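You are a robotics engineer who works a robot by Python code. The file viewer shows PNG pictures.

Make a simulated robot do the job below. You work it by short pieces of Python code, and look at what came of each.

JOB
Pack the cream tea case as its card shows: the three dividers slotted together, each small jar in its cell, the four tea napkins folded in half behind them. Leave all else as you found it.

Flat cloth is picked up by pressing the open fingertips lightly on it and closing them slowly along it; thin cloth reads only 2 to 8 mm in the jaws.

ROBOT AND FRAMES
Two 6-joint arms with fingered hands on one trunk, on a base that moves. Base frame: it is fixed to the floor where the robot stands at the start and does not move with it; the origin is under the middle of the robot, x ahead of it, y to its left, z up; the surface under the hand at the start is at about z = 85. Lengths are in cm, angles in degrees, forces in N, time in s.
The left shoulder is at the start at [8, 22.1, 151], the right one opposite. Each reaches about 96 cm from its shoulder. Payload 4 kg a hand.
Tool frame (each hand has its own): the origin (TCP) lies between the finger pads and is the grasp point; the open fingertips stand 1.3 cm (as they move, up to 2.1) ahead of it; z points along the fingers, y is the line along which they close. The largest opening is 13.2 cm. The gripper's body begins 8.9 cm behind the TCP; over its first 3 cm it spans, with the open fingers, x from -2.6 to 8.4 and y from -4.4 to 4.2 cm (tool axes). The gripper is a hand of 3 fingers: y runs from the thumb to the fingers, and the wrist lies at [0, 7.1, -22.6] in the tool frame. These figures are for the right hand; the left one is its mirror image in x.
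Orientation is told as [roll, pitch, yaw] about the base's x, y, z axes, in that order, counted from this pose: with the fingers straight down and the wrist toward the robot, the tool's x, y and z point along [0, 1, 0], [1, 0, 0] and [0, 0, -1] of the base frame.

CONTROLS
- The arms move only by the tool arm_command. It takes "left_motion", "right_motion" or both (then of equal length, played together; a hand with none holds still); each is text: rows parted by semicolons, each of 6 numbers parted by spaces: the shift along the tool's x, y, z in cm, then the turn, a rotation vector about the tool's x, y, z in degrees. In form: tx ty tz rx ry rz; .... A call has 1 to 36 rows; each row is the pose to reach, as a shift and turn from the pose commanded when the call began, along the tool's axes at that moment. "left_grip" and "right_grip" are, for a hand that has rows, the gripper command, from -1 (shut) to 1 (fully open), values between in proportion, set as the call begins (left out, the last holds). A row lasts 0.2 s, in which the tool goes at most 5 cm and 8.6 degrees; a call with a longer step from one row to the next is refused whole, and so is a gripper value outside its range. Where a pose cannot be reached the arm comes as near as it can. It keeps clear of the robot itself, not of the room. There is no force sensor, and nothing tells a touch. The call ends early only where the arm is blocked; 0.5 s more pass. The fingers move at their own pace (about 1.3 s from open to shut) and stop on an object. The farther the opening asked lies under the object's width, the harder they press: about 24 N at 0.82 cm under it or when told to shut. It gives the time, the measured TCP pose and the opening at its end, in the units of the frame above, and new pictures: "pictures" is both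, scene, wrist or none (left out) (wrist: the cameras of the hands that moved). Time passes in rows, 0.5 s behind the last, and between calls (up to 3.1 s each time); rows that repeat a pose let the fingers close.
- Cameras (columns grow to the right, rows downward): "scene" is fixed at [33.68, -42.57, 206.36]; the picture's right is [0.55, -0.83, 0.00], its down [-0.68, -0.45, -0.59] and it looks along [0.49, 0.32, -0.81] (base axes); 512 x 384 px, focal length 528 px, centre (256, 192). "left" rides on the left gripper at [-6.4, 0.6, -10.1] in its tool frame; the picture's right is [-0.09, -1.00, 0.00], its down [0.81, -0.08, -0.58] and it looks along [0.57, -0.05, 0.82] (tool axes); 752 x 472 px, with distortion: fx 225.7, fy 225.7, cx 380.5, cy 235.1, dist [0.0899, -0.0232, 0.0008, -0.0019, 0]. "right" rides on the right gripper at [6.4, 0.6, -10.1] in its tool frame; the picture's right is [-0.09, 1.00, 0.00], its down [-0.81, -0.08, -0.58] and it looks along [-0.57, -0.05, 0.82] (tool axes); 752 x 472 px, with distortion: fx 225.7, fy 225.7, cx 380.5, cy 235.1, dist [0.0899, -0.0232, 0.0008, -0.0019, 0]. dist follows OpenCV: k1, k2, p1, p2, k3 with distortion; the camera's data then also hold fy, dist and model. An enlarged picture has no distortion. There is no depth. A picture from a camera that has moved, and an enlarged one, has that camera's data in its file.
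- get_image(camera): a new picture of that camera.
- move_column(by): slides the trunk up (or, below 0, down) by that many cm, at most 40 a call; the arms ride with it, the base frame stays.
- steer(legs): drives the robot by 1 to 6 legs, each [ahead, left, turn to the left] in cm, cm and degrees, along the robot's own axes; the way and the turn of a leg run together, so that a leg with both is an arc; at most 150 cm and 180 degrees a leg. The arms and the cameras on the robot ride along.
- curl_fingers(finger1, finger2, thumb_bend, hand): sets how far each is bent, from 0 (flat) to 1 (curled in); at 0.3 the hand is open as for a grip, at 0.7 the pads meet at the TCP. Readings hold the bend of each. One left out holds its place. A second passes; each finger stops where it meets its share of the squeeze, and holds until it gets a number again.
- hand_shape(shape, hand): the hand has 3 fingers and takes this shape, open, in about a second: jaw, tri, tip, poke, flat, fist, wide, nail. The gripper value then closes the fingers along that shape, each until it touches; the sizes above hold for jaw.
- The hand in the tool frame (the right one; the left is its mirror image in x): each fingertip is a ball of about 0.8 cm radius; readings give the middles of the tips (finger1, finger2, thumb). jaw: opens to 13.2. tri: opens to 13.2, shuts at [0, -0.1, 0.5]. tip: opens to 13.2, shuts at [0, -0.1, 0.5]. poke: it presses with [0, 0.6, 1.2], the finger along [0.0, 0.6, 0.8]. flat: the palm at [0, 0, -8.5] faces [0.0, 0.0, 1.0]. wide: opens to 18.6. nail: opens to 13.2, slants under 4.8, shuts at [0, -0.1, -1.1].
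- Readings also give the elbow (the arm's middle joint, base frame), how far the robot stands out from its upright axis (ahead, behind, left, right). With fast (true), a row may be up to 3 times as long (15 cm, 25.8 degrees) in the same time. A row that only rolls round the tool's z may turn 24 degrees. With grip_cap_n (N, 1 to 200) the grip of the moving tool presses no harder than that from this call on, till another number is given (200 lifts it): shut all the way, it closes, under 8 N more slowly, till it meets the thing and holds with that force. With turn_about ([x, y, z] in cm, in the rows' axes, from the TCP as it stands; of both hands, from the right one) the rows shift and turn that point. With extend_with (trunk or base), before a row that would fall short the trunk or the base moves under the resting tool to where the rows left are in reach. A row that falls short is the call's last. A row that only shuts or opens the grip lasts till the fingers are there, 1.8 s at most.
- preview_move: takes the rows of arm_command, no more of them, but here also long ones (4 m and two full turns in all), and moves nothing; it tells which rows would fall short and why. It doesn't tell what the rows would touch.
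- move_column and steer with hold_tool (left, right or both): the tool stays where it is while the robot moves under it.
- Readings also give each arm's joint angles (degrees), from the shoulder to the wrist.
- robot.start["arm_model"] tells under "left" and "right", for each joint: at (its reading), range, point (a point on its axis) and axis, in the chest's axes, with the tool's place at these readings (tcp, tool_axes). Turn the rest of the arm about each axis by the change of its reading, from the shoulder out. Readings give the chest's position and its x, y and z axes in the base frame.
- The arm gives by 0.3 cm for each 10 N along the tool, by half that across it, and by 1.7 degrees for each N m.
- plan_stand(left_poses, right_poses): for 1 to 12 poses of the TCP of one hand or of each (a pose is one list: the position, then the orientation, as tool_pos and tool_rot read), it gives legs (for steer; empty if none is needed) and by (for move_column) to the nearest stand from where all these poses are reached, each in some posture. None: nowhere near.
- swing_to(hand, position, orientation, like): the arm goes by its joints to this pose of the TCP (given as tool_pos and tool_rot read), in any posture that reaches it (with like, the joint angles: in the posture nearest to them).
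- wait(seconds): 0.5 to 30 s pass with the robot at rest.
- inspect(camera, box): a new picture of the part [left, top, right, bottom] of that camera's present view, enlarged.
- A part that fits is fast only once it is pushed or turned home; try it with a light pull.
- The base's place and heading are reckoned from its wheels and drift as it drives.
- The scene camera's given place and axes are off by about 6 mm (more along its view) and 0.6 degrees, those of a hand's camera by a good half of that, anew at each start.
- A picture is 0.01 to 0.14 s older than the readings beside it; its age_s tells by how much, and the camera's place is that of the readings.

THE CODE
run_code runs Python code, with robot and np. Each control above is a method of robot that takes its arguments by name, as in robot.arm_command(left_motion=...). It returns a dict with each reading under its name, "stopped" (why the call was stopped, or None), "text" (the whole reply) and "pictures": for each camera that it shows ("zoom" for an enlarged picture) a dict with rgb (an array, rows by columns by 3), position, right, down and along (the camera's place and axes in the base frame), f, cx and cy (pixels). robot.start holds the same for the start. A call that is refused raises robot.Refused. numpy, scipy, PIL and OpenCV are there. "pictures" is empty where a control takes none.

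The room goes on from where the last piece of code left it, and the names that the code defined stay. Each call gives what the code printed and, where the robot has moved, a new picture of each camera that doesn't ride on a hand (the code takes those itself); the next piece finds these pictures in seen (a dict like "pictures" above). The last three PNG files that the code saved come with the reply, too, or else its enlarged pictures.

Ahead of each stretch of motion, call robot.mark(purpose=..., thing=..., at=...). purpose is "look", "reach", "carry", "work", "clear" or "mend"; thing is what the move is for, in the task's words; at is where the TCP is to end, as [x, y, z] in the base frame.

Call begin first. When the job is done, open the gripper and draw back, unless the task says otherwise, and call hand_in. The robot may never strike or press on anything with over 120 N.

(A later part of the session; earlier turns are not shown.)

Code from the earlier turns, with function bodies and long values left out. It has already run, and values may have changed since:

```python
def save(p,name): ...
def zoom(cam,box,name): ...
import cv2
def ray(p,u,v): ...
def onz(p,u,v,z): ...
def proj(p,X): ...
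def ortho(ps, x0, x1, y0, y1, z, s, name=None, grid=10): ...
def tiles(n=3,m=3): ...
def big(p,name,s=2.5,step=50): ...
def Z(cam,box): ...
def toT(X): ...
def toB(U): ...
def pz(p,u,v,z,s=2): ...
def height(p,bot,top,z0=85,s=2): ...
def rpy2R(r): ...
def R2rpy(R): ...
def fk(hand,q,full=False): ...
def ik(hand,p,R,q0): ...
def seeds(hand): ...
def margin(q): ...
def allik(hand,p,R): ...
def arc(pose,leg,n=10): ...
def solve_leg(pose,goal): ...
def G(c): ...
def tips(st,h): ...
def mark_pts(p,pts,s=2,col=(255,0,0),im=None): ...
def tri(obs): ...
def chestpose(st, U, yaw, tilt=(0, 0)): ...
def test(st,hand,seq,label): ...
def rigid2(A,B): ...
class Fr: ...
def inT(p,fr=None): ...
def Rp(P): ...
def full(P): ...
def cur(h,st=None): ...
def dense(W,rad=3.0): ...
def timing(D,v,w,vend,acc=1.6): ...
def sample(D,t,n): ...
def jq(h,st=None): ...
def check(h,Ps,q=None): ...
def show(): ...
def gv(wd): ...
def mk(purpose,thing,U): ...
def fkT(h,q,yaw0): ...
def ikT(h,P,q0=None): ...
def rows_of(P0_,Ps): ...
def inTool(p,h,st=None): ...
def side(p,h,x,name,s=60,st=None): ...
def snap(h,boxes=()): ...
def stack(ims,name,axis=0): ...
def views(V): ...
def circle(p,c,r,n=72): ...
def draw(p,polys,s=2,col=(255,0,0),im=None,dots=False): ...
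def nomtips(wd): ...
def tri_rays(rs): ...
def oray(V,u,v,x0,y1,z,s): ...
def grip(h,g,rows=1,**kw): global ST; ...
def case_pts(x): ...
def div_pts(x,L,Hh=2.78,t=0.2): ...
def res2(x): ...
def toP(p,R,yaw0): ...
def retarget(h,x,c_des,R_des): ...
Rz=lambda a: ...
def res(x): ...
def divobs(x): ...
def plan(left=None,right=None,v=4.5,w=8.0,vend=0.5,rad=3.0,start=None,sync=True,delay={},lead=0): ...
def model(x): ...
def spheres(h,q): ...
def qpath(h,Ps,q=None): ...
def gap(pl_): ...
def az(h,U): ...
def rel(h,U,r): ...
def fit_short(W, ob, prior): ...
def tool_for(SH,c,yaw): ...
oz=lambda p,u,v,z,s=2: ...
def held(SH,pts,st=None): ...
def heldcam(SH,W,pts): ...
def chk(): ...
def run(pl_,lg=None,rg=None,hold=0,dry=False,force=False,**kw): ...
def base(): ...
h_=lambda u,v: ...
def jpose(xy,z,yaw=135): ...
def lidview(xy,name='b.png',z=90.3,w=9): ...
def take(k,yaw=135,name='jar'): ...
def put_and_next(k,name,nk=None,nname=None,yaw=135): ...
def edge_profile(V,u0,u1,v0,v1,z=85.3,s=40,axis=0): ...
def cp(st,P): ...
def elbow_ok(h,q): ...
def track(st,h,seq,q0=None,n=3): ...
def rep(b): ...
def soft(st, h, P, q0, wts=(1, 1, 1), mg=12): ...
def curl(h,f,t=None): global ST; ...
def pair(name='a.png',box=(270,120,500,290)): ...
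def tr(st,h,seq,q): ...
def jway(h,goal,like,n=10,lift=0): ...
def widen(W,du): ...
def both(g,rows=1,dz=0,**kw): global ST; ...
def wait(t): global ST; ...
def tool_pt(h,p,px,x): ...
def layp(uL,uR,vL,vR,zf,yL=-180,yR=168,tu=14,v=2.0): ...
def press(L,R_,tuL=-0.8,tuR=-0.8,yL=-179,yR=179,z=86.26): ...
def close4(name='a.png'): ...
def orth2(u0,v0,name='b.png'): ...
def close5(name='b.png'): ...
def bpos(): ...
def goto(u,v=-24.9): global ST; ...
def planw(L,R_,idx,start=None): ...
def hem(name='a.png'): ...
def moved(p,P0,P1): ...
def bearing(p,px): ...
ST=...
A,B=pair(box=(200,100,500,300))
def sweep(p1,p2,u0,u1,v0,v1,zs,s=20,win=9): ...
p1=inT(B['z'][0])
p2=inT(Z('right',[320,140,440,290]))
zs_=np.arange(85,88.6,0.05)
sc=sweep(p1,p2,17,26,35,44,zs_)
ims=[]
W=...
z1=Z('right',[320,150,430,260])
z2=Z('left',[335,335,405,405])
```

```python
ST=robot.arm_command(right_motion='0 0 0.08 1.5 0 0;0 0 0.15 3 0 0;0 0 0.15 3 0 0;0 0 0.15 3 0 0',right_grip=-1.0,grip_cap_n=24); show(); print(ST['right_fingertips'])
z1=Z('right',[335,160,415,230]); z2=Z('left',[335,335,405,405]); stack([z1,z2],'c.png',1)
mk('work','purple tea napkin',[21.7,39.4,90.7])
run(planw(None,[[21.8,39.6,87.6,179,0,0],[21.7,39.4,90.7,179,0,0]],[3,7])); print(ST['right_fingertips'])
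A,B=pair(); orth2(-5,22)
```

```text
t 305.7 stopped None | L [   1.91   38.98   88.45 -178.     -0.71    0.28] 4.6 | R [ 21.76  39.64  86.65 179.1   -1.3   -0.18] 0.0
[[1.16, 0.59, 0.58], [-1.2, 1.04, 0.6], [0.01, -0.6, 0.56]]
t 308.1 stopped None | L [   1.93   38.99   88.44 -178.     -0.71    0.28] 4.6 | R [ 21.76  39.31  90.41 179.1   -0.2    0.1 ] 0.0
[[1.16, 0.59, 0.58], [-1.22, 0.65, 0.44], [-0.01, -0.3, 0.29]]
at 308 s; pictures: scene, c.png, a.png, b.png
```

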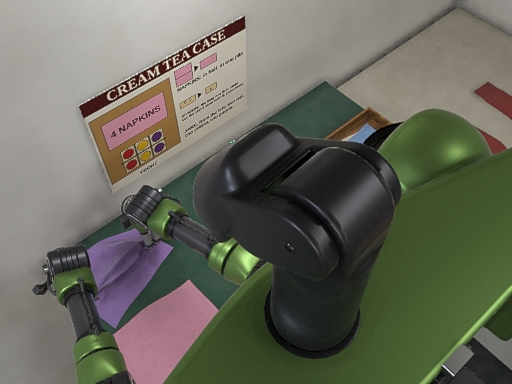

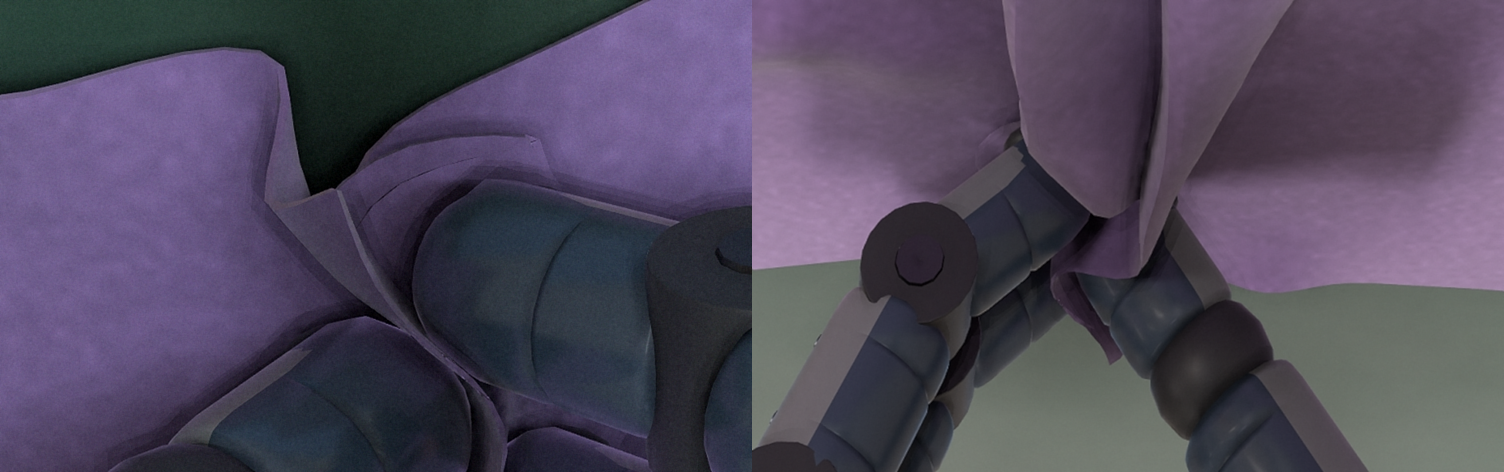

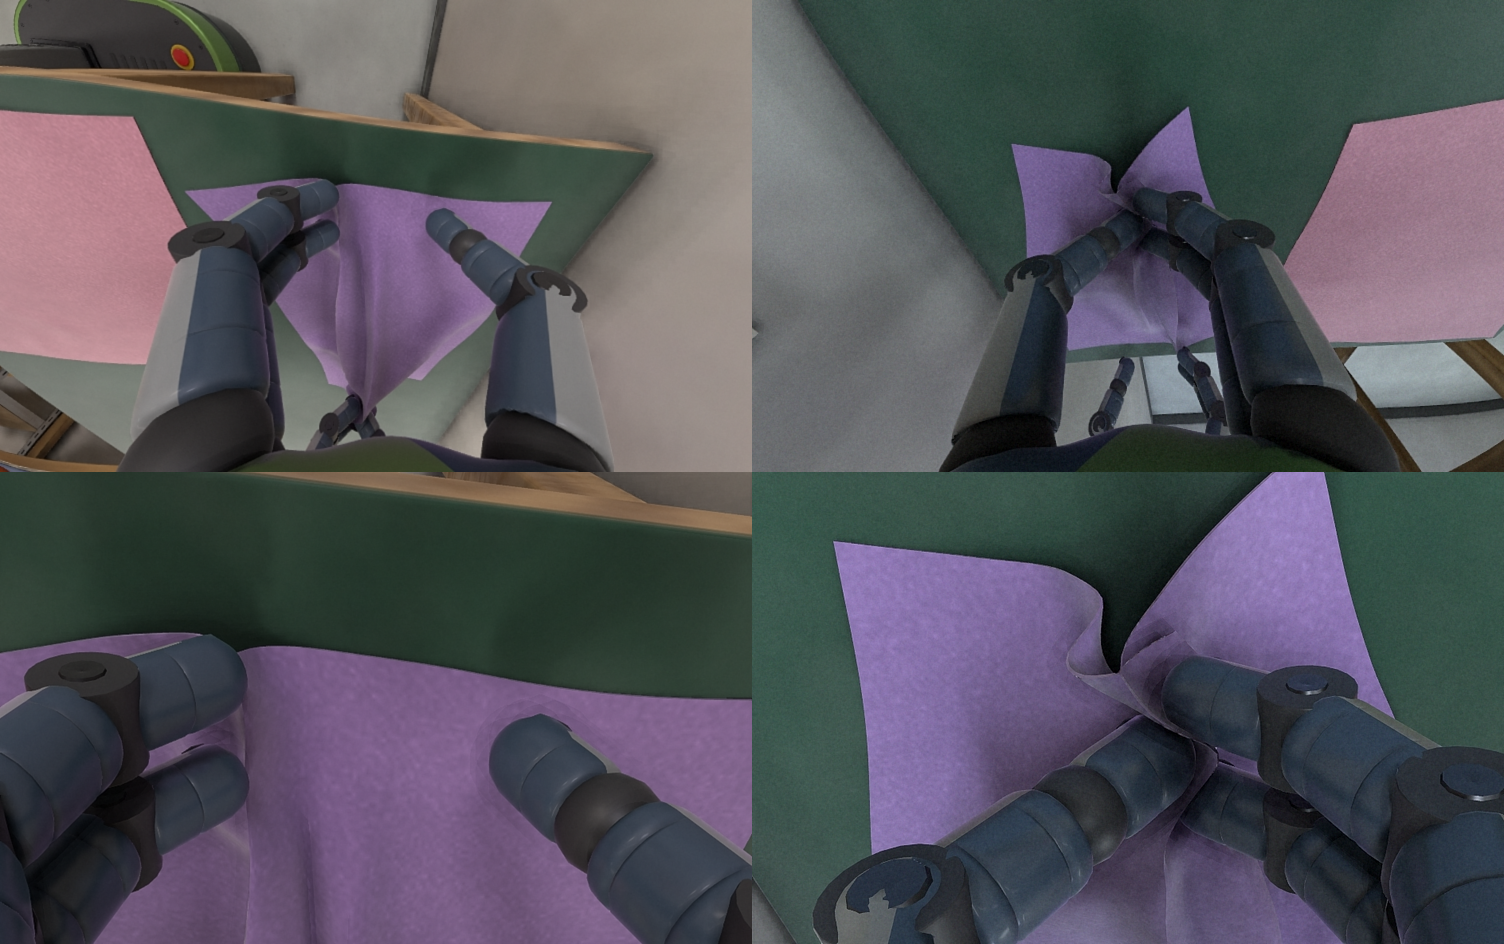

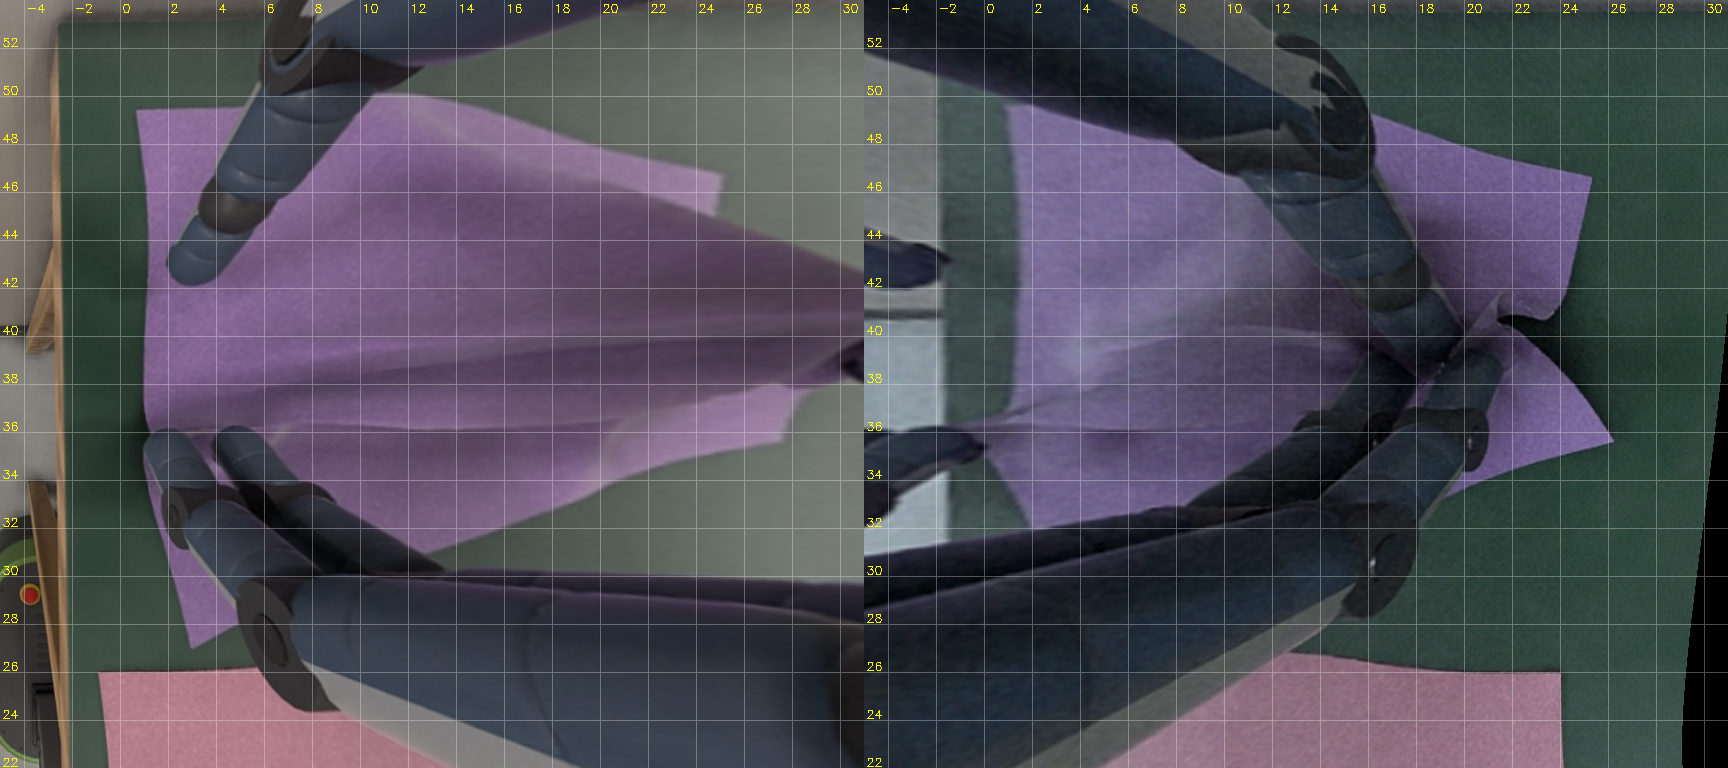

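```python
z1=Z('right',[350,150,420,215]); z2=Z('left',[320,360,400,435]); z3=Z('right',[365,215,435,330]); zs=Z('scene',[125,230,180,272])
im=cv2.resize(zs['rgb'],(752,564))[46:518]
stack([np.hstack([z1['rgb'],z2['rgb']]),np.hstack([z3['rgb'],im])],'a.png',0)
```

```text
at 308 s; pictures: a.png
```

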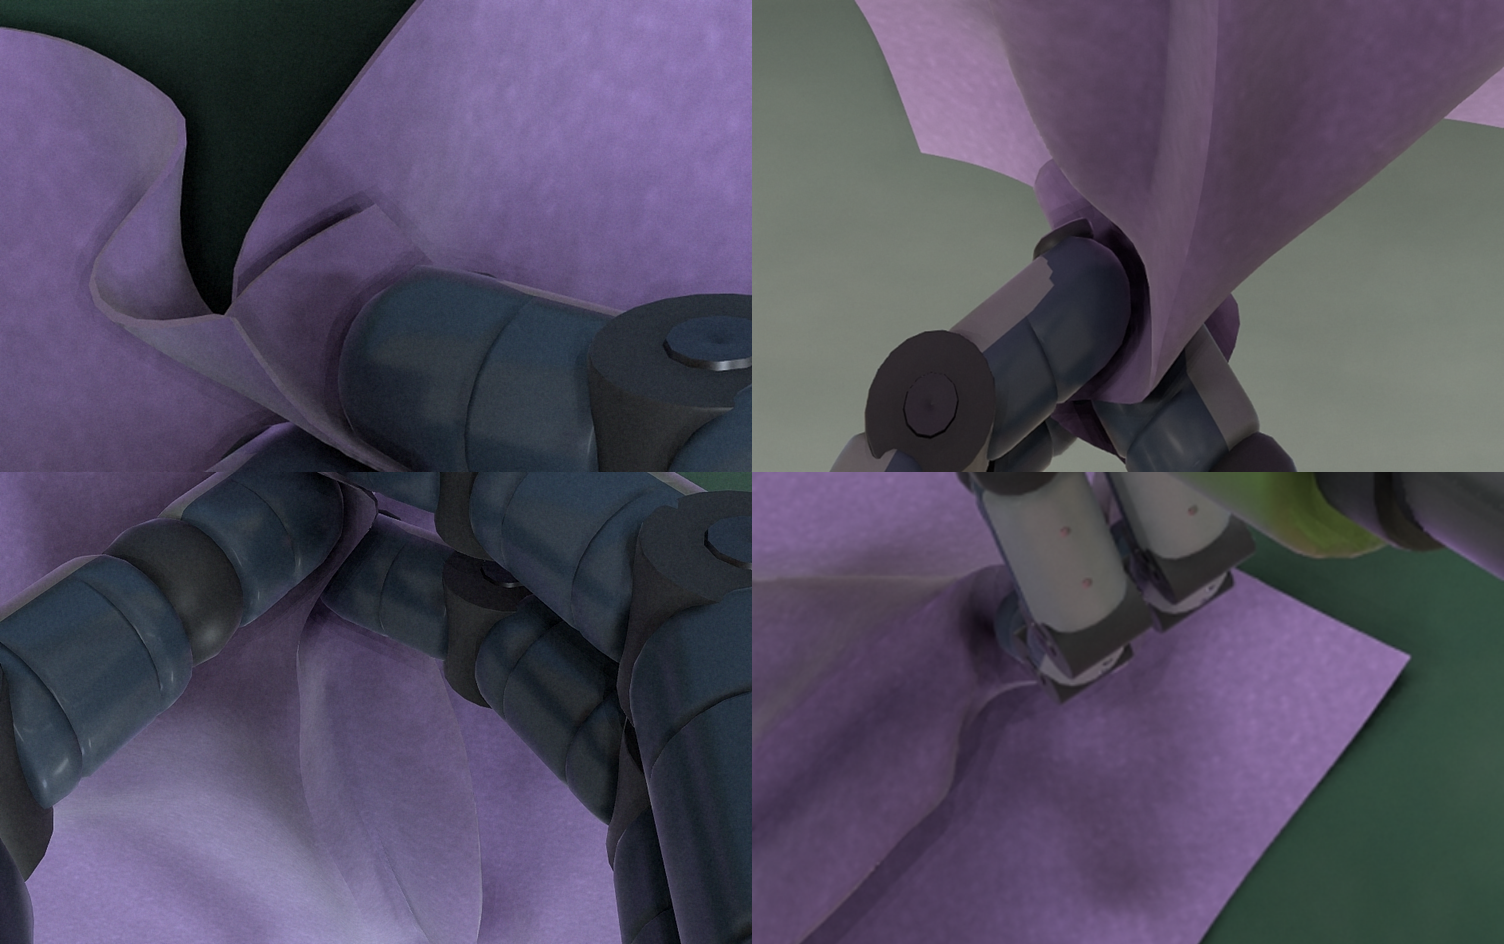

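```python
mk('mend','purple tea napkin',[21,31.5,89.3])
run(planw(None,[[21.7,38.8,87.7,179,0,0]],[4]))
run(planw(None,[[21.7,38.8,88.0,179,0,0],[21.7,38.3,90.8,179,-1,0],[21.5,33.8,90.8,179,-4,0],[21.3,31.5,89.5,179,-6,0]],[2,4,7,9]),rg=gv(3.4))
A,B=pair(box=(200,100,500,300)); orth2(-5,22)
```

```text
t 309.3 stopped None | L [   1.93   39.     88.44 -178.     -0.71    0.28] 4.6 | R [ 21.71  38.82  87.68 179.1    0.1   -0.2 ] 0.0
t 311.8 stopped None | L [   1.93   39.     88.45 -178.     -0.71    0.28] 4.6 | R [ 21.27  31.5   89.55 179.    -5.7    0.2 ] 3.52
at 312 s; pictures: scene, a.png, b.png
```

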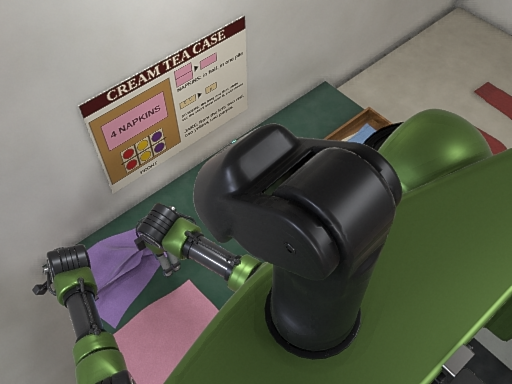

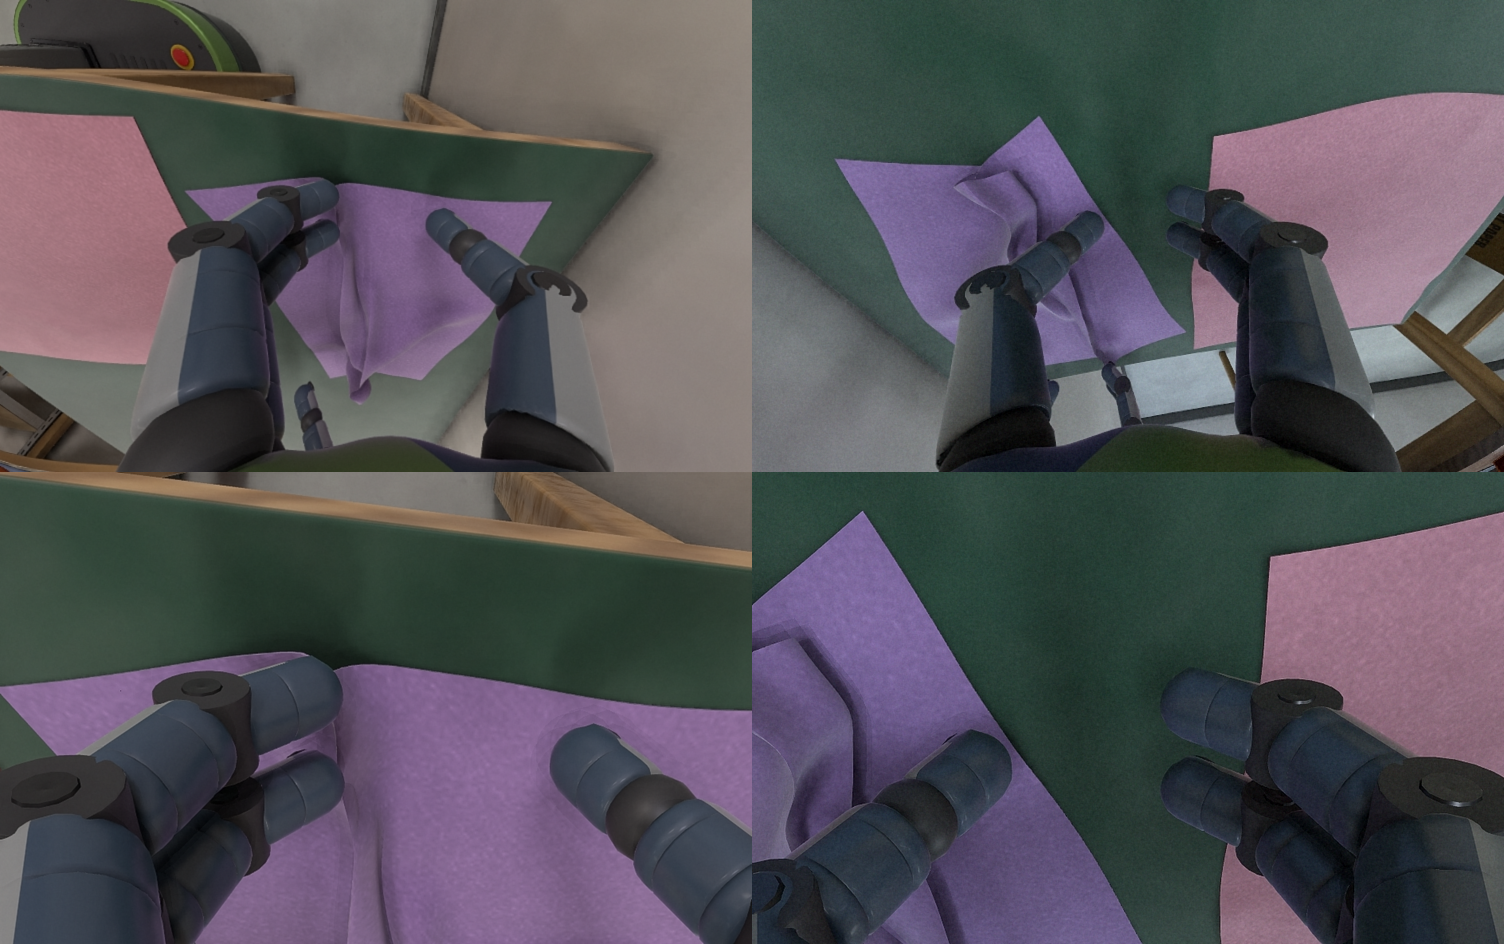

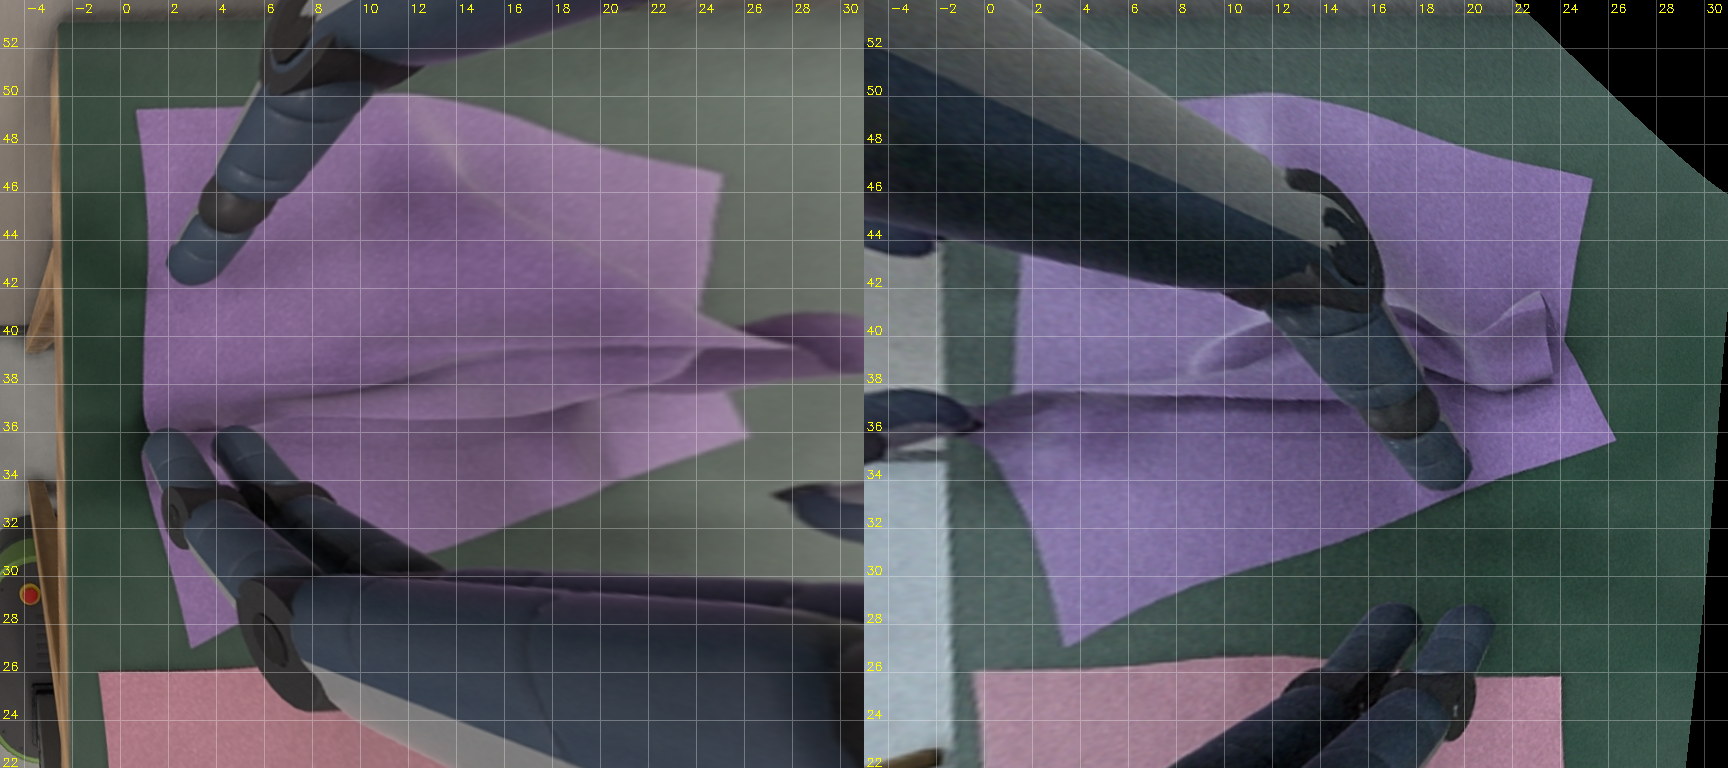

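```python
mk('mend','purple tea napkin',[20.8,24.5,86.7])
T_=-6.5
W=[[22.3,32.2,88.0,179,T_,0],[22.3,32.25,86.72,179,T_,0],[22.3,32.2,86.7,179,T_,0],[22.0,28.3,86.7,179,T_,0],[21.0,24.5,86.7,179,T_,0],[21.0,24.6,88.6,179,-4,0],[21.3,30,90.2,179,-2,0]]
run(planw(None,W,[3,6,7,11,15,17,20]),rg=gv(5.0))
A,B=pair(box=(200,100,500,300)); orth2(-5,22)
```

```text
t 316.4 stopped None | L [   1.93   39.     88.44 -178.     -0.71    0.28] 4.6 | R [ 21.3   30.01  90.2  179.    -2.6    0.05] 4.95
at 316 s; pictures: scene, a.png, b.png
```

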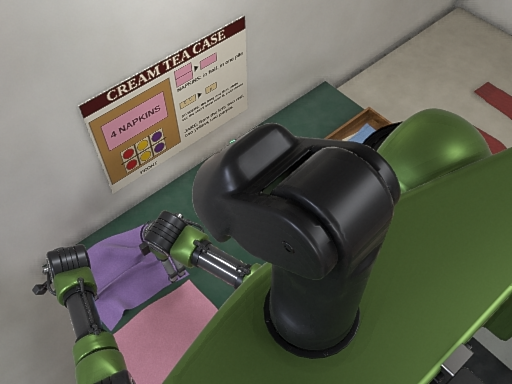

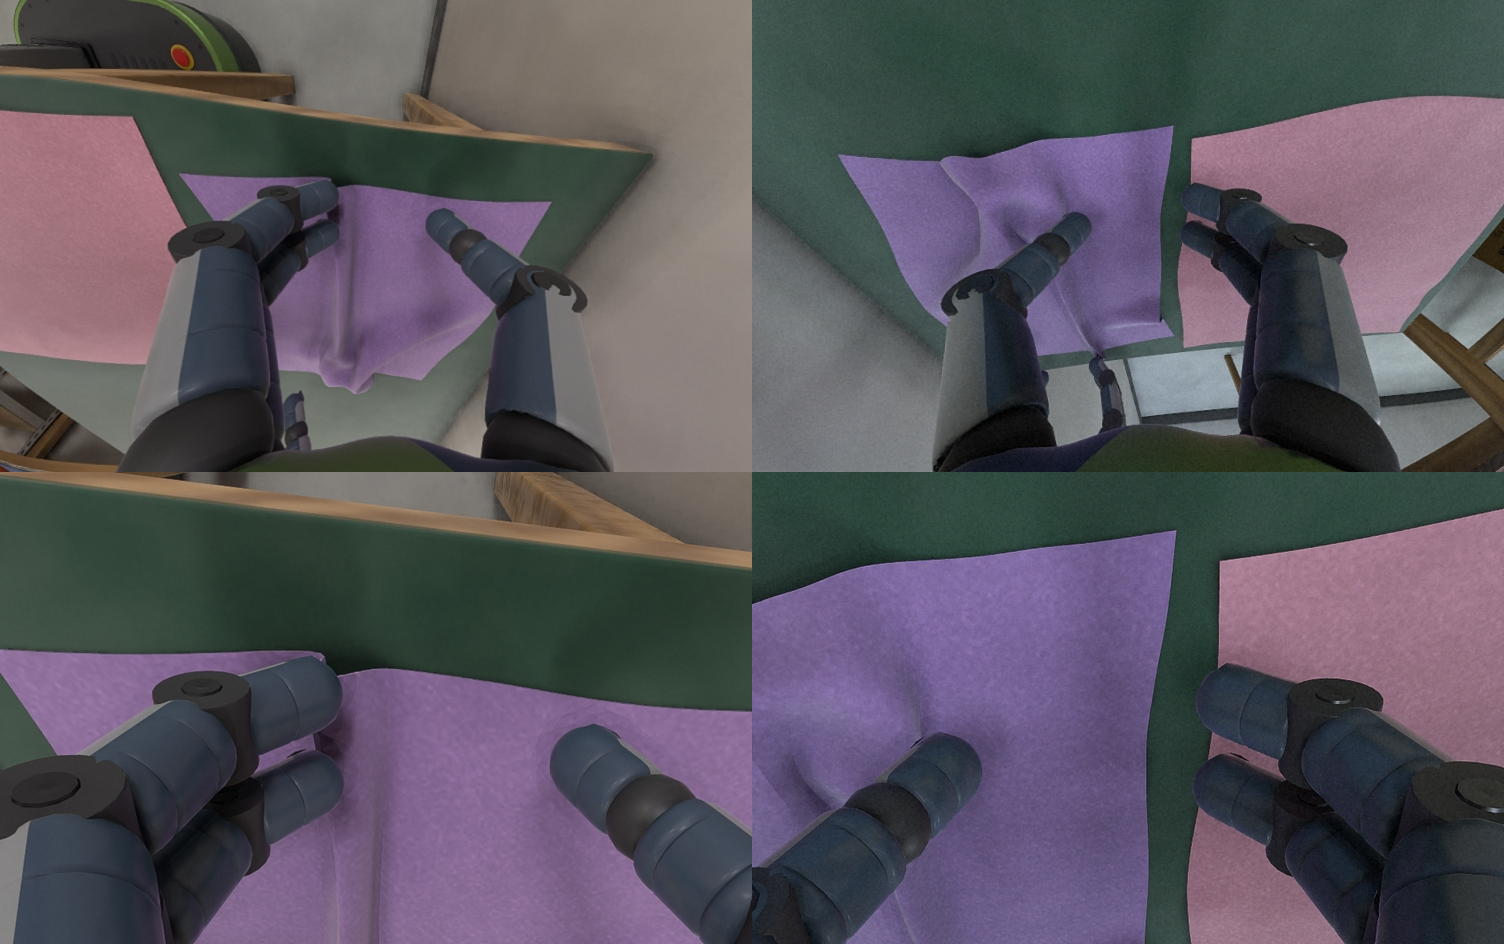

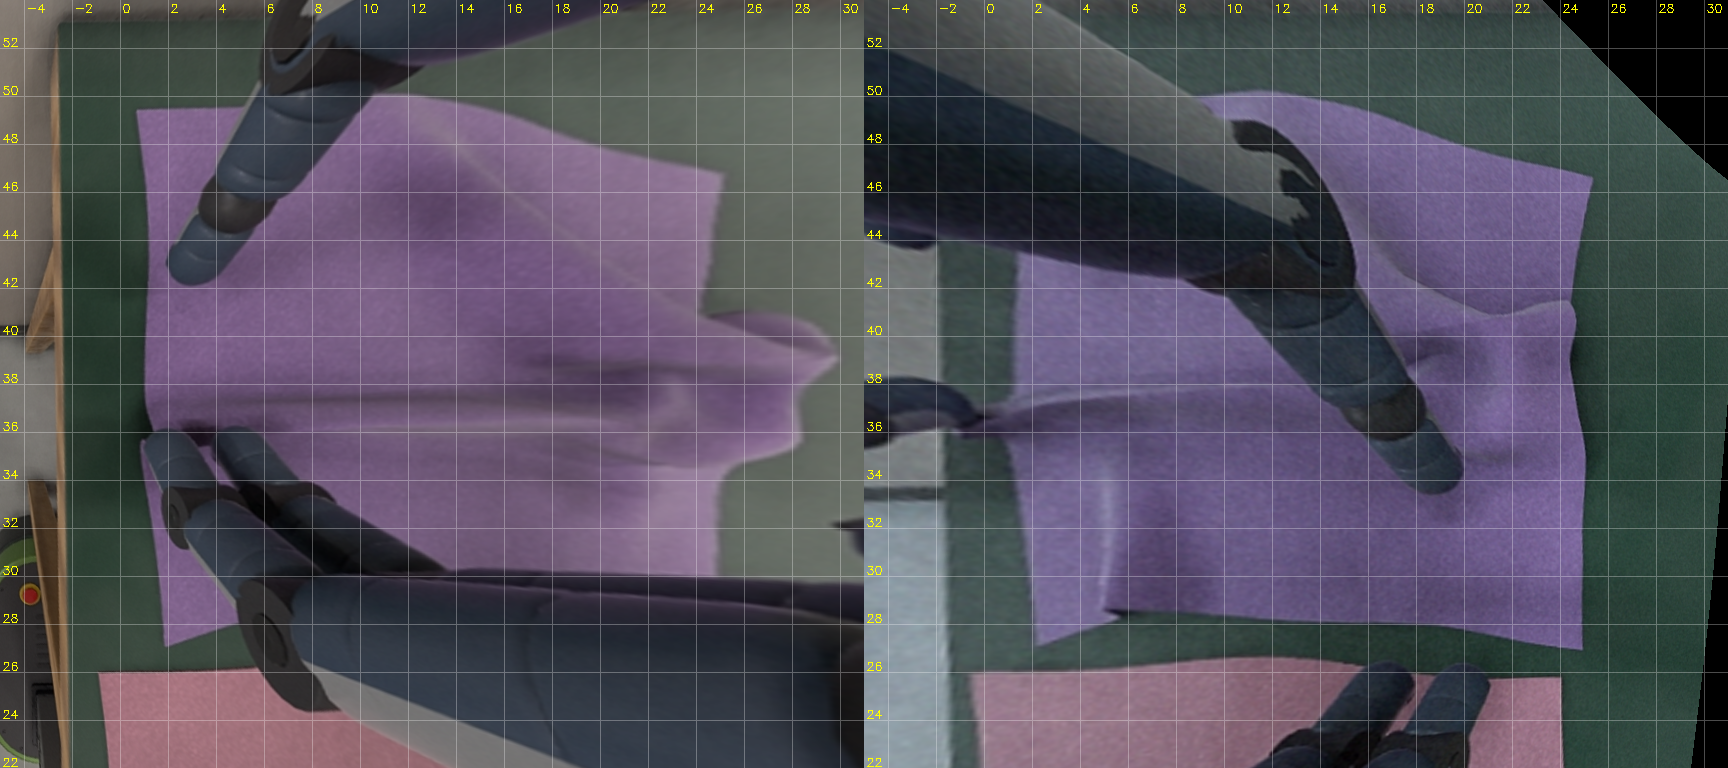

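```python
mk('mend','purple tea napkin',[21.2,47.0,86.3])
T_=-6.5
R_=[[21.4,38,90.0,179,3,0],[21.5,43.8,88.3,179,6,0],[21.5,43.8,86.27,179,6,0],[21.5,43.85,86.25,179,6,0],[21.2,47.0,86.25,179,6,0],[21.2,46.8,88.0,179,6,0]]
L=[[2.9,40.2,88.6,-178,-3,0],[3.7,41.0,88.0,-178,T_,0],[3.7,41.0,86.72,-178,T_,0],[3.7,41.05,86.7,-178,T_,0],[3.5,43.7,86.7,-178,T_,0],[3.5,43.5,88.2,-178,-5,0]]
p=planw(L,R_,[3,6,9,10,15,17]); print(gap(p))
run(p,rg=gv(0.6))
run(planw([[3.6,39.7,89.3,-178,-0.6,0]],[[21.6,38.9,89.5,179,-0.6,0]],[5]),lg=gv(3.4),rg=gv(3.4))
A,B=pair(box=(200,100,500,300)); orth2(-5,22); print(ST['left_fingertips'],ST['right_fingertips'])
```

```text
[8.5 8.1 7.7 7.2 6.7 6.6 6.6 6.6 6.7 6.7 6.6 6.6 6.6 6.5 6.6 6.5 6.4]
t 321.3 stopped None | L [   3.44   43.48   88.26 -177.9    -4.8    -0.08] 4.67 | R [ 21.21  46.83  88.07 178.9    6.2   -0.12] 0.53
t 323.7 stopped None | L [   3.68   39.71   89.25 -177.9    -1.     -0.04] 3.38 | R [ 21.6   38.82  89.57 178.9   -0.2    0.1 ] 3.29
[[-1.25, 2.49, 0.51], [1.21, 2.43, 0.52], [0.02, -2.52, 0.38]] [[1.21, 2.5, 0.52], [-1.13, 2.5, 0.45], [0.01, -2.57, 0.47]]
at 324 s; pictures: scene, a.png, b.png
```

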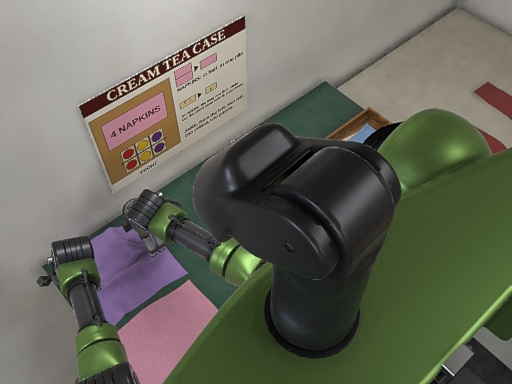

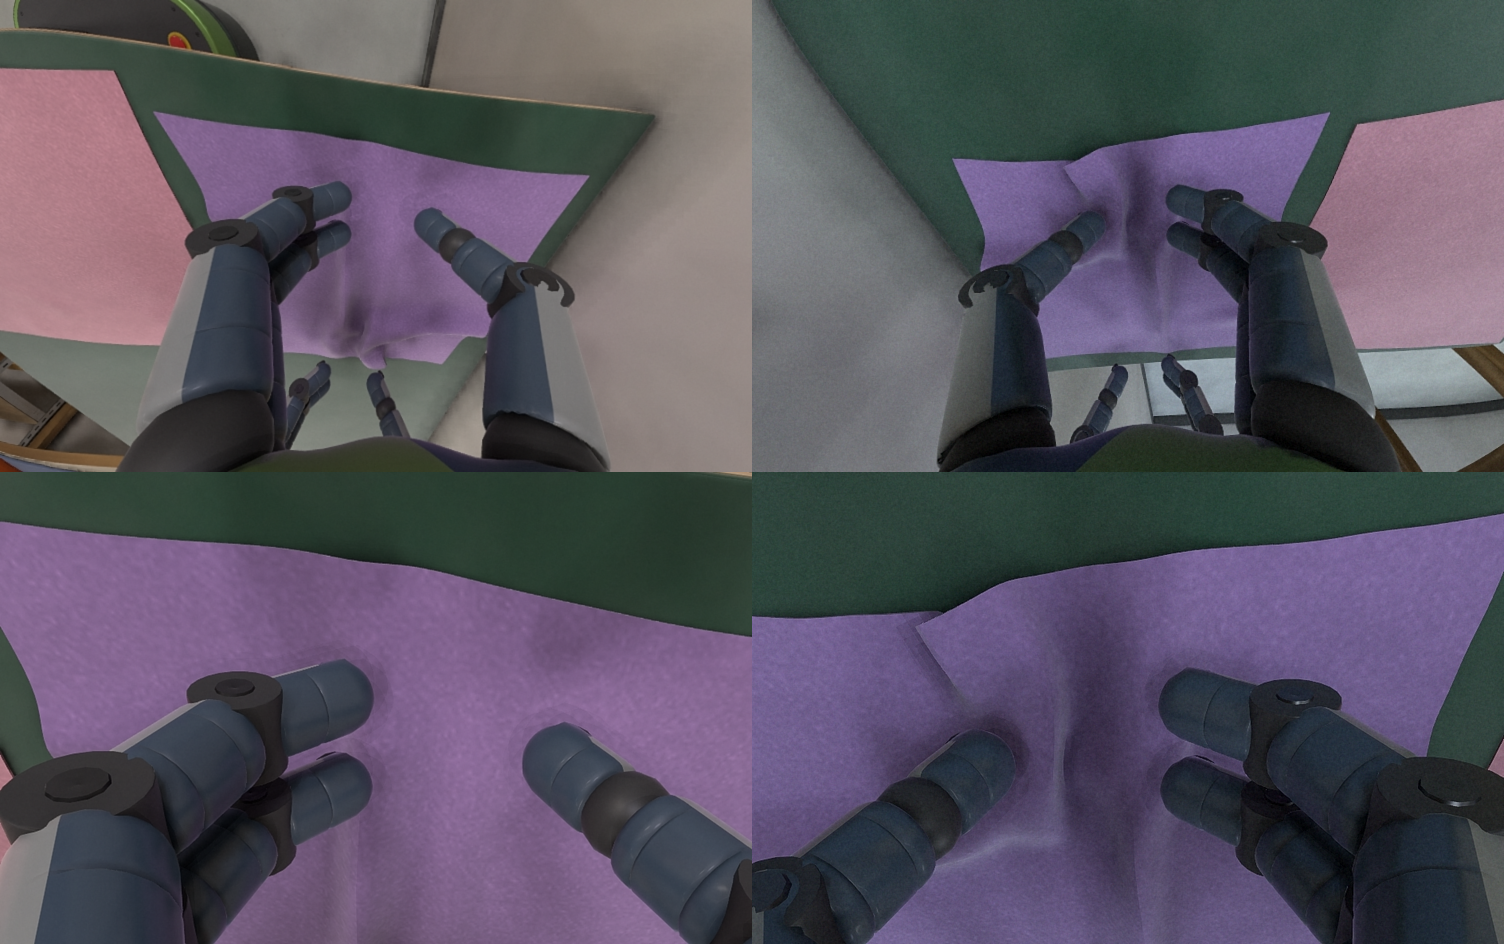

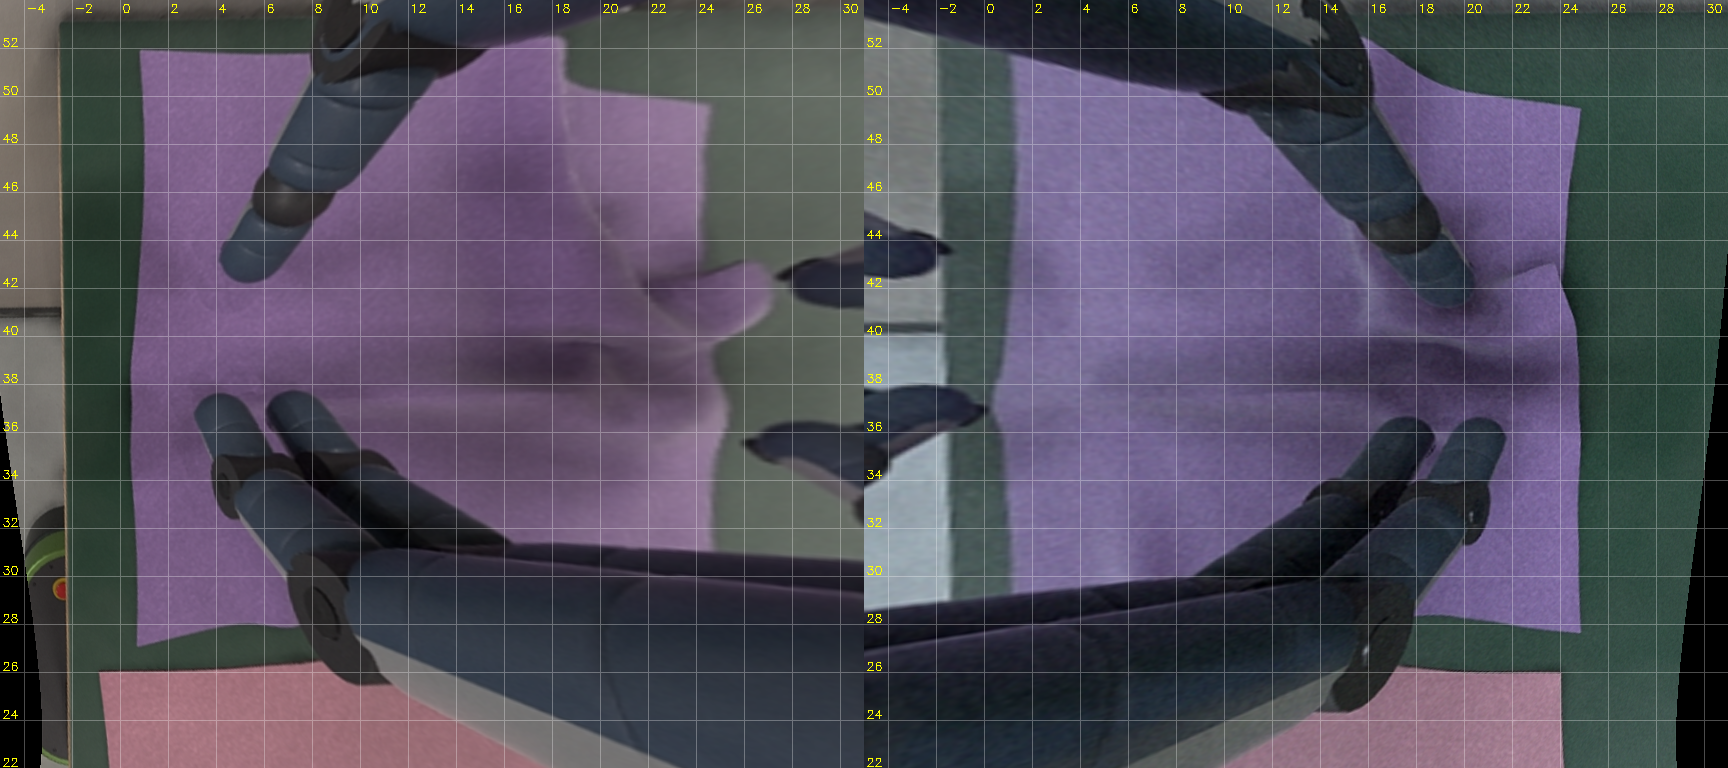

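```python
mk('reach','purple tea napkin',[21.4,39.25,86.3])
p=plan(left=[[3.3,39.9,87.6,-178,-0.8,0],[3.3,39.9,86.22,-178,-0.8,0]],right=[[21.4,39.25,87.6,179,0.3,0],[21.4,39.25,86.22,179,0.3,0]],v=1.2,vend=0.25,rad=0.6)
run(p,rg=gv(2.9)); print(ST['left_fingertips'],ST['right_fingertips'])
both(gv(1.6),rows=3,grip_cap_n=24)
close4(); orth2(-5,22)
```

```text
t 325.1 stopped None | L [   3.29   39.95   86.46 -177.9    -0.1    -0.  ] 3.45 | R [ 21.37  39.18  86.47 178.9   -0.2    0.  ] 2.97
[[-1.25, 2.49, 0.51], [1.21, 2.43, 0.52], [0.02, -2.52, 0.38]] [[1.24, 2.33, 0.43], [-1.27, 2.22, 0.51], [0.01, -2.34, 0.39]]
t 326.4 stopped None | L [   3.3    40.03   86.23 -177.9    -0.5    -0.12] 1.31 | R [ 21.37  39.28  86.16 178.9   -0.2    0.  ] 1.08
[[-1.11, 0.81, 0.22], [1.19, 0.85, 0.19], [0.0, -0.38, -0.19]] [[1.25, 0.76, 0.15], [-1.17, 0.6, 0.22], [-0.06, -0.34, -0.26]]
at 327 s; pictures: scene, a.png, b.png
```

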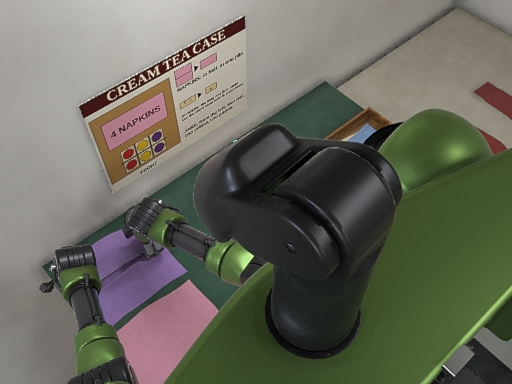

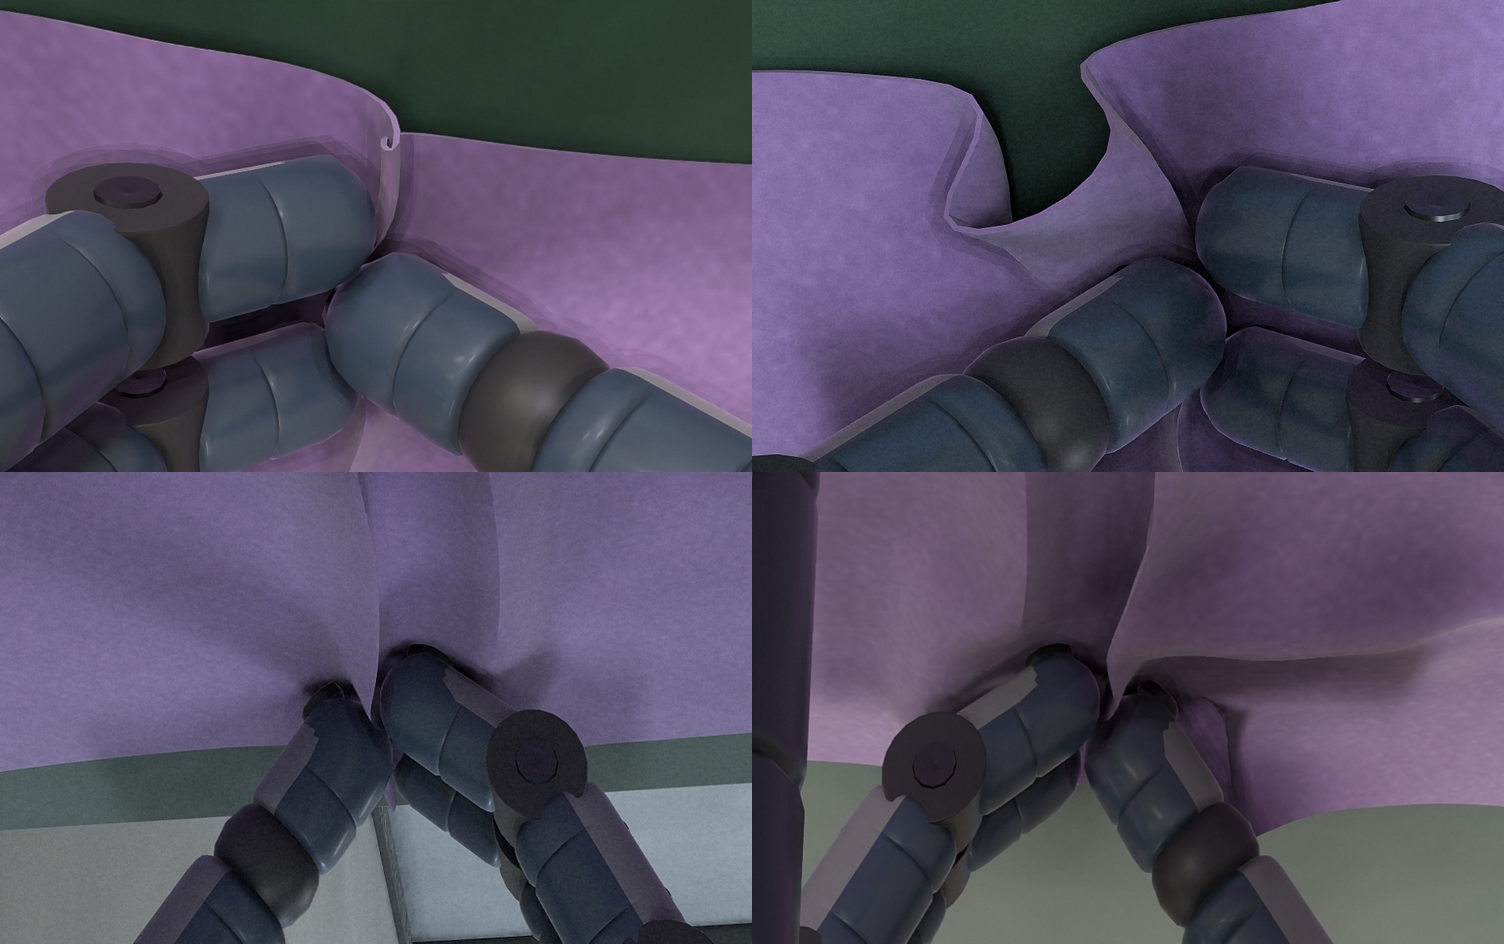

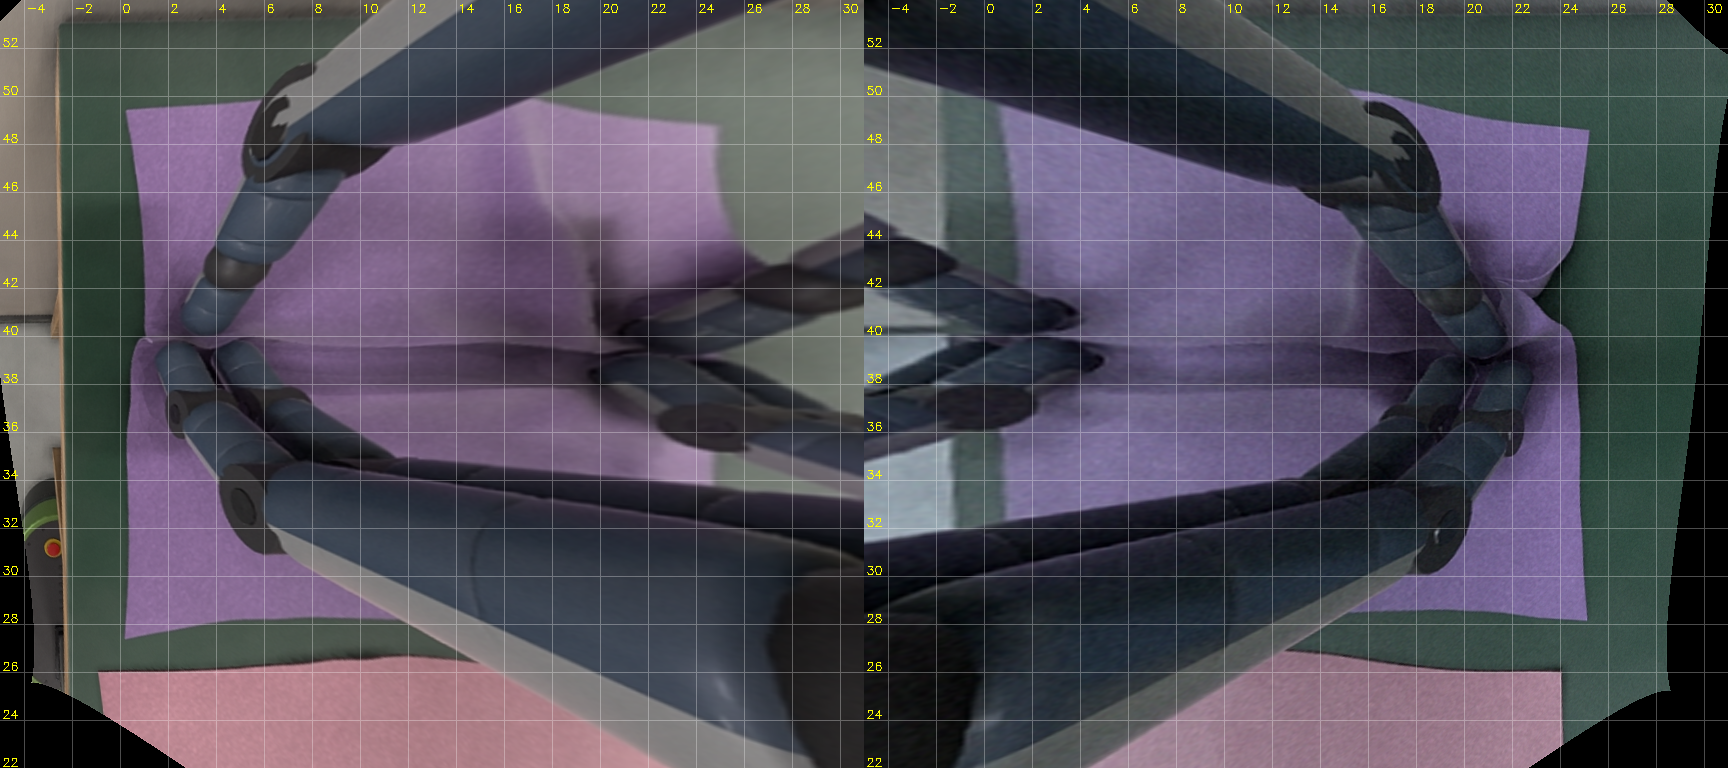

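```python
z1=Z('left',[355,165,425,235]); z3=Z('right',[365,350,420,400]); z4=Z('left',[330,350,385,400]); z2=Z('right',[327,165,407,255])
stack([np.hstack([z1['rgb'],z2['rgb']]),np.hstack([z3['rgb'],z4['rgb']])],'a.png',0)
zs=Z('scene',[100,230,180,290]); big(zs,'b.png',2)
```

```text
at 327 s; pictures: a.png, b.png
```

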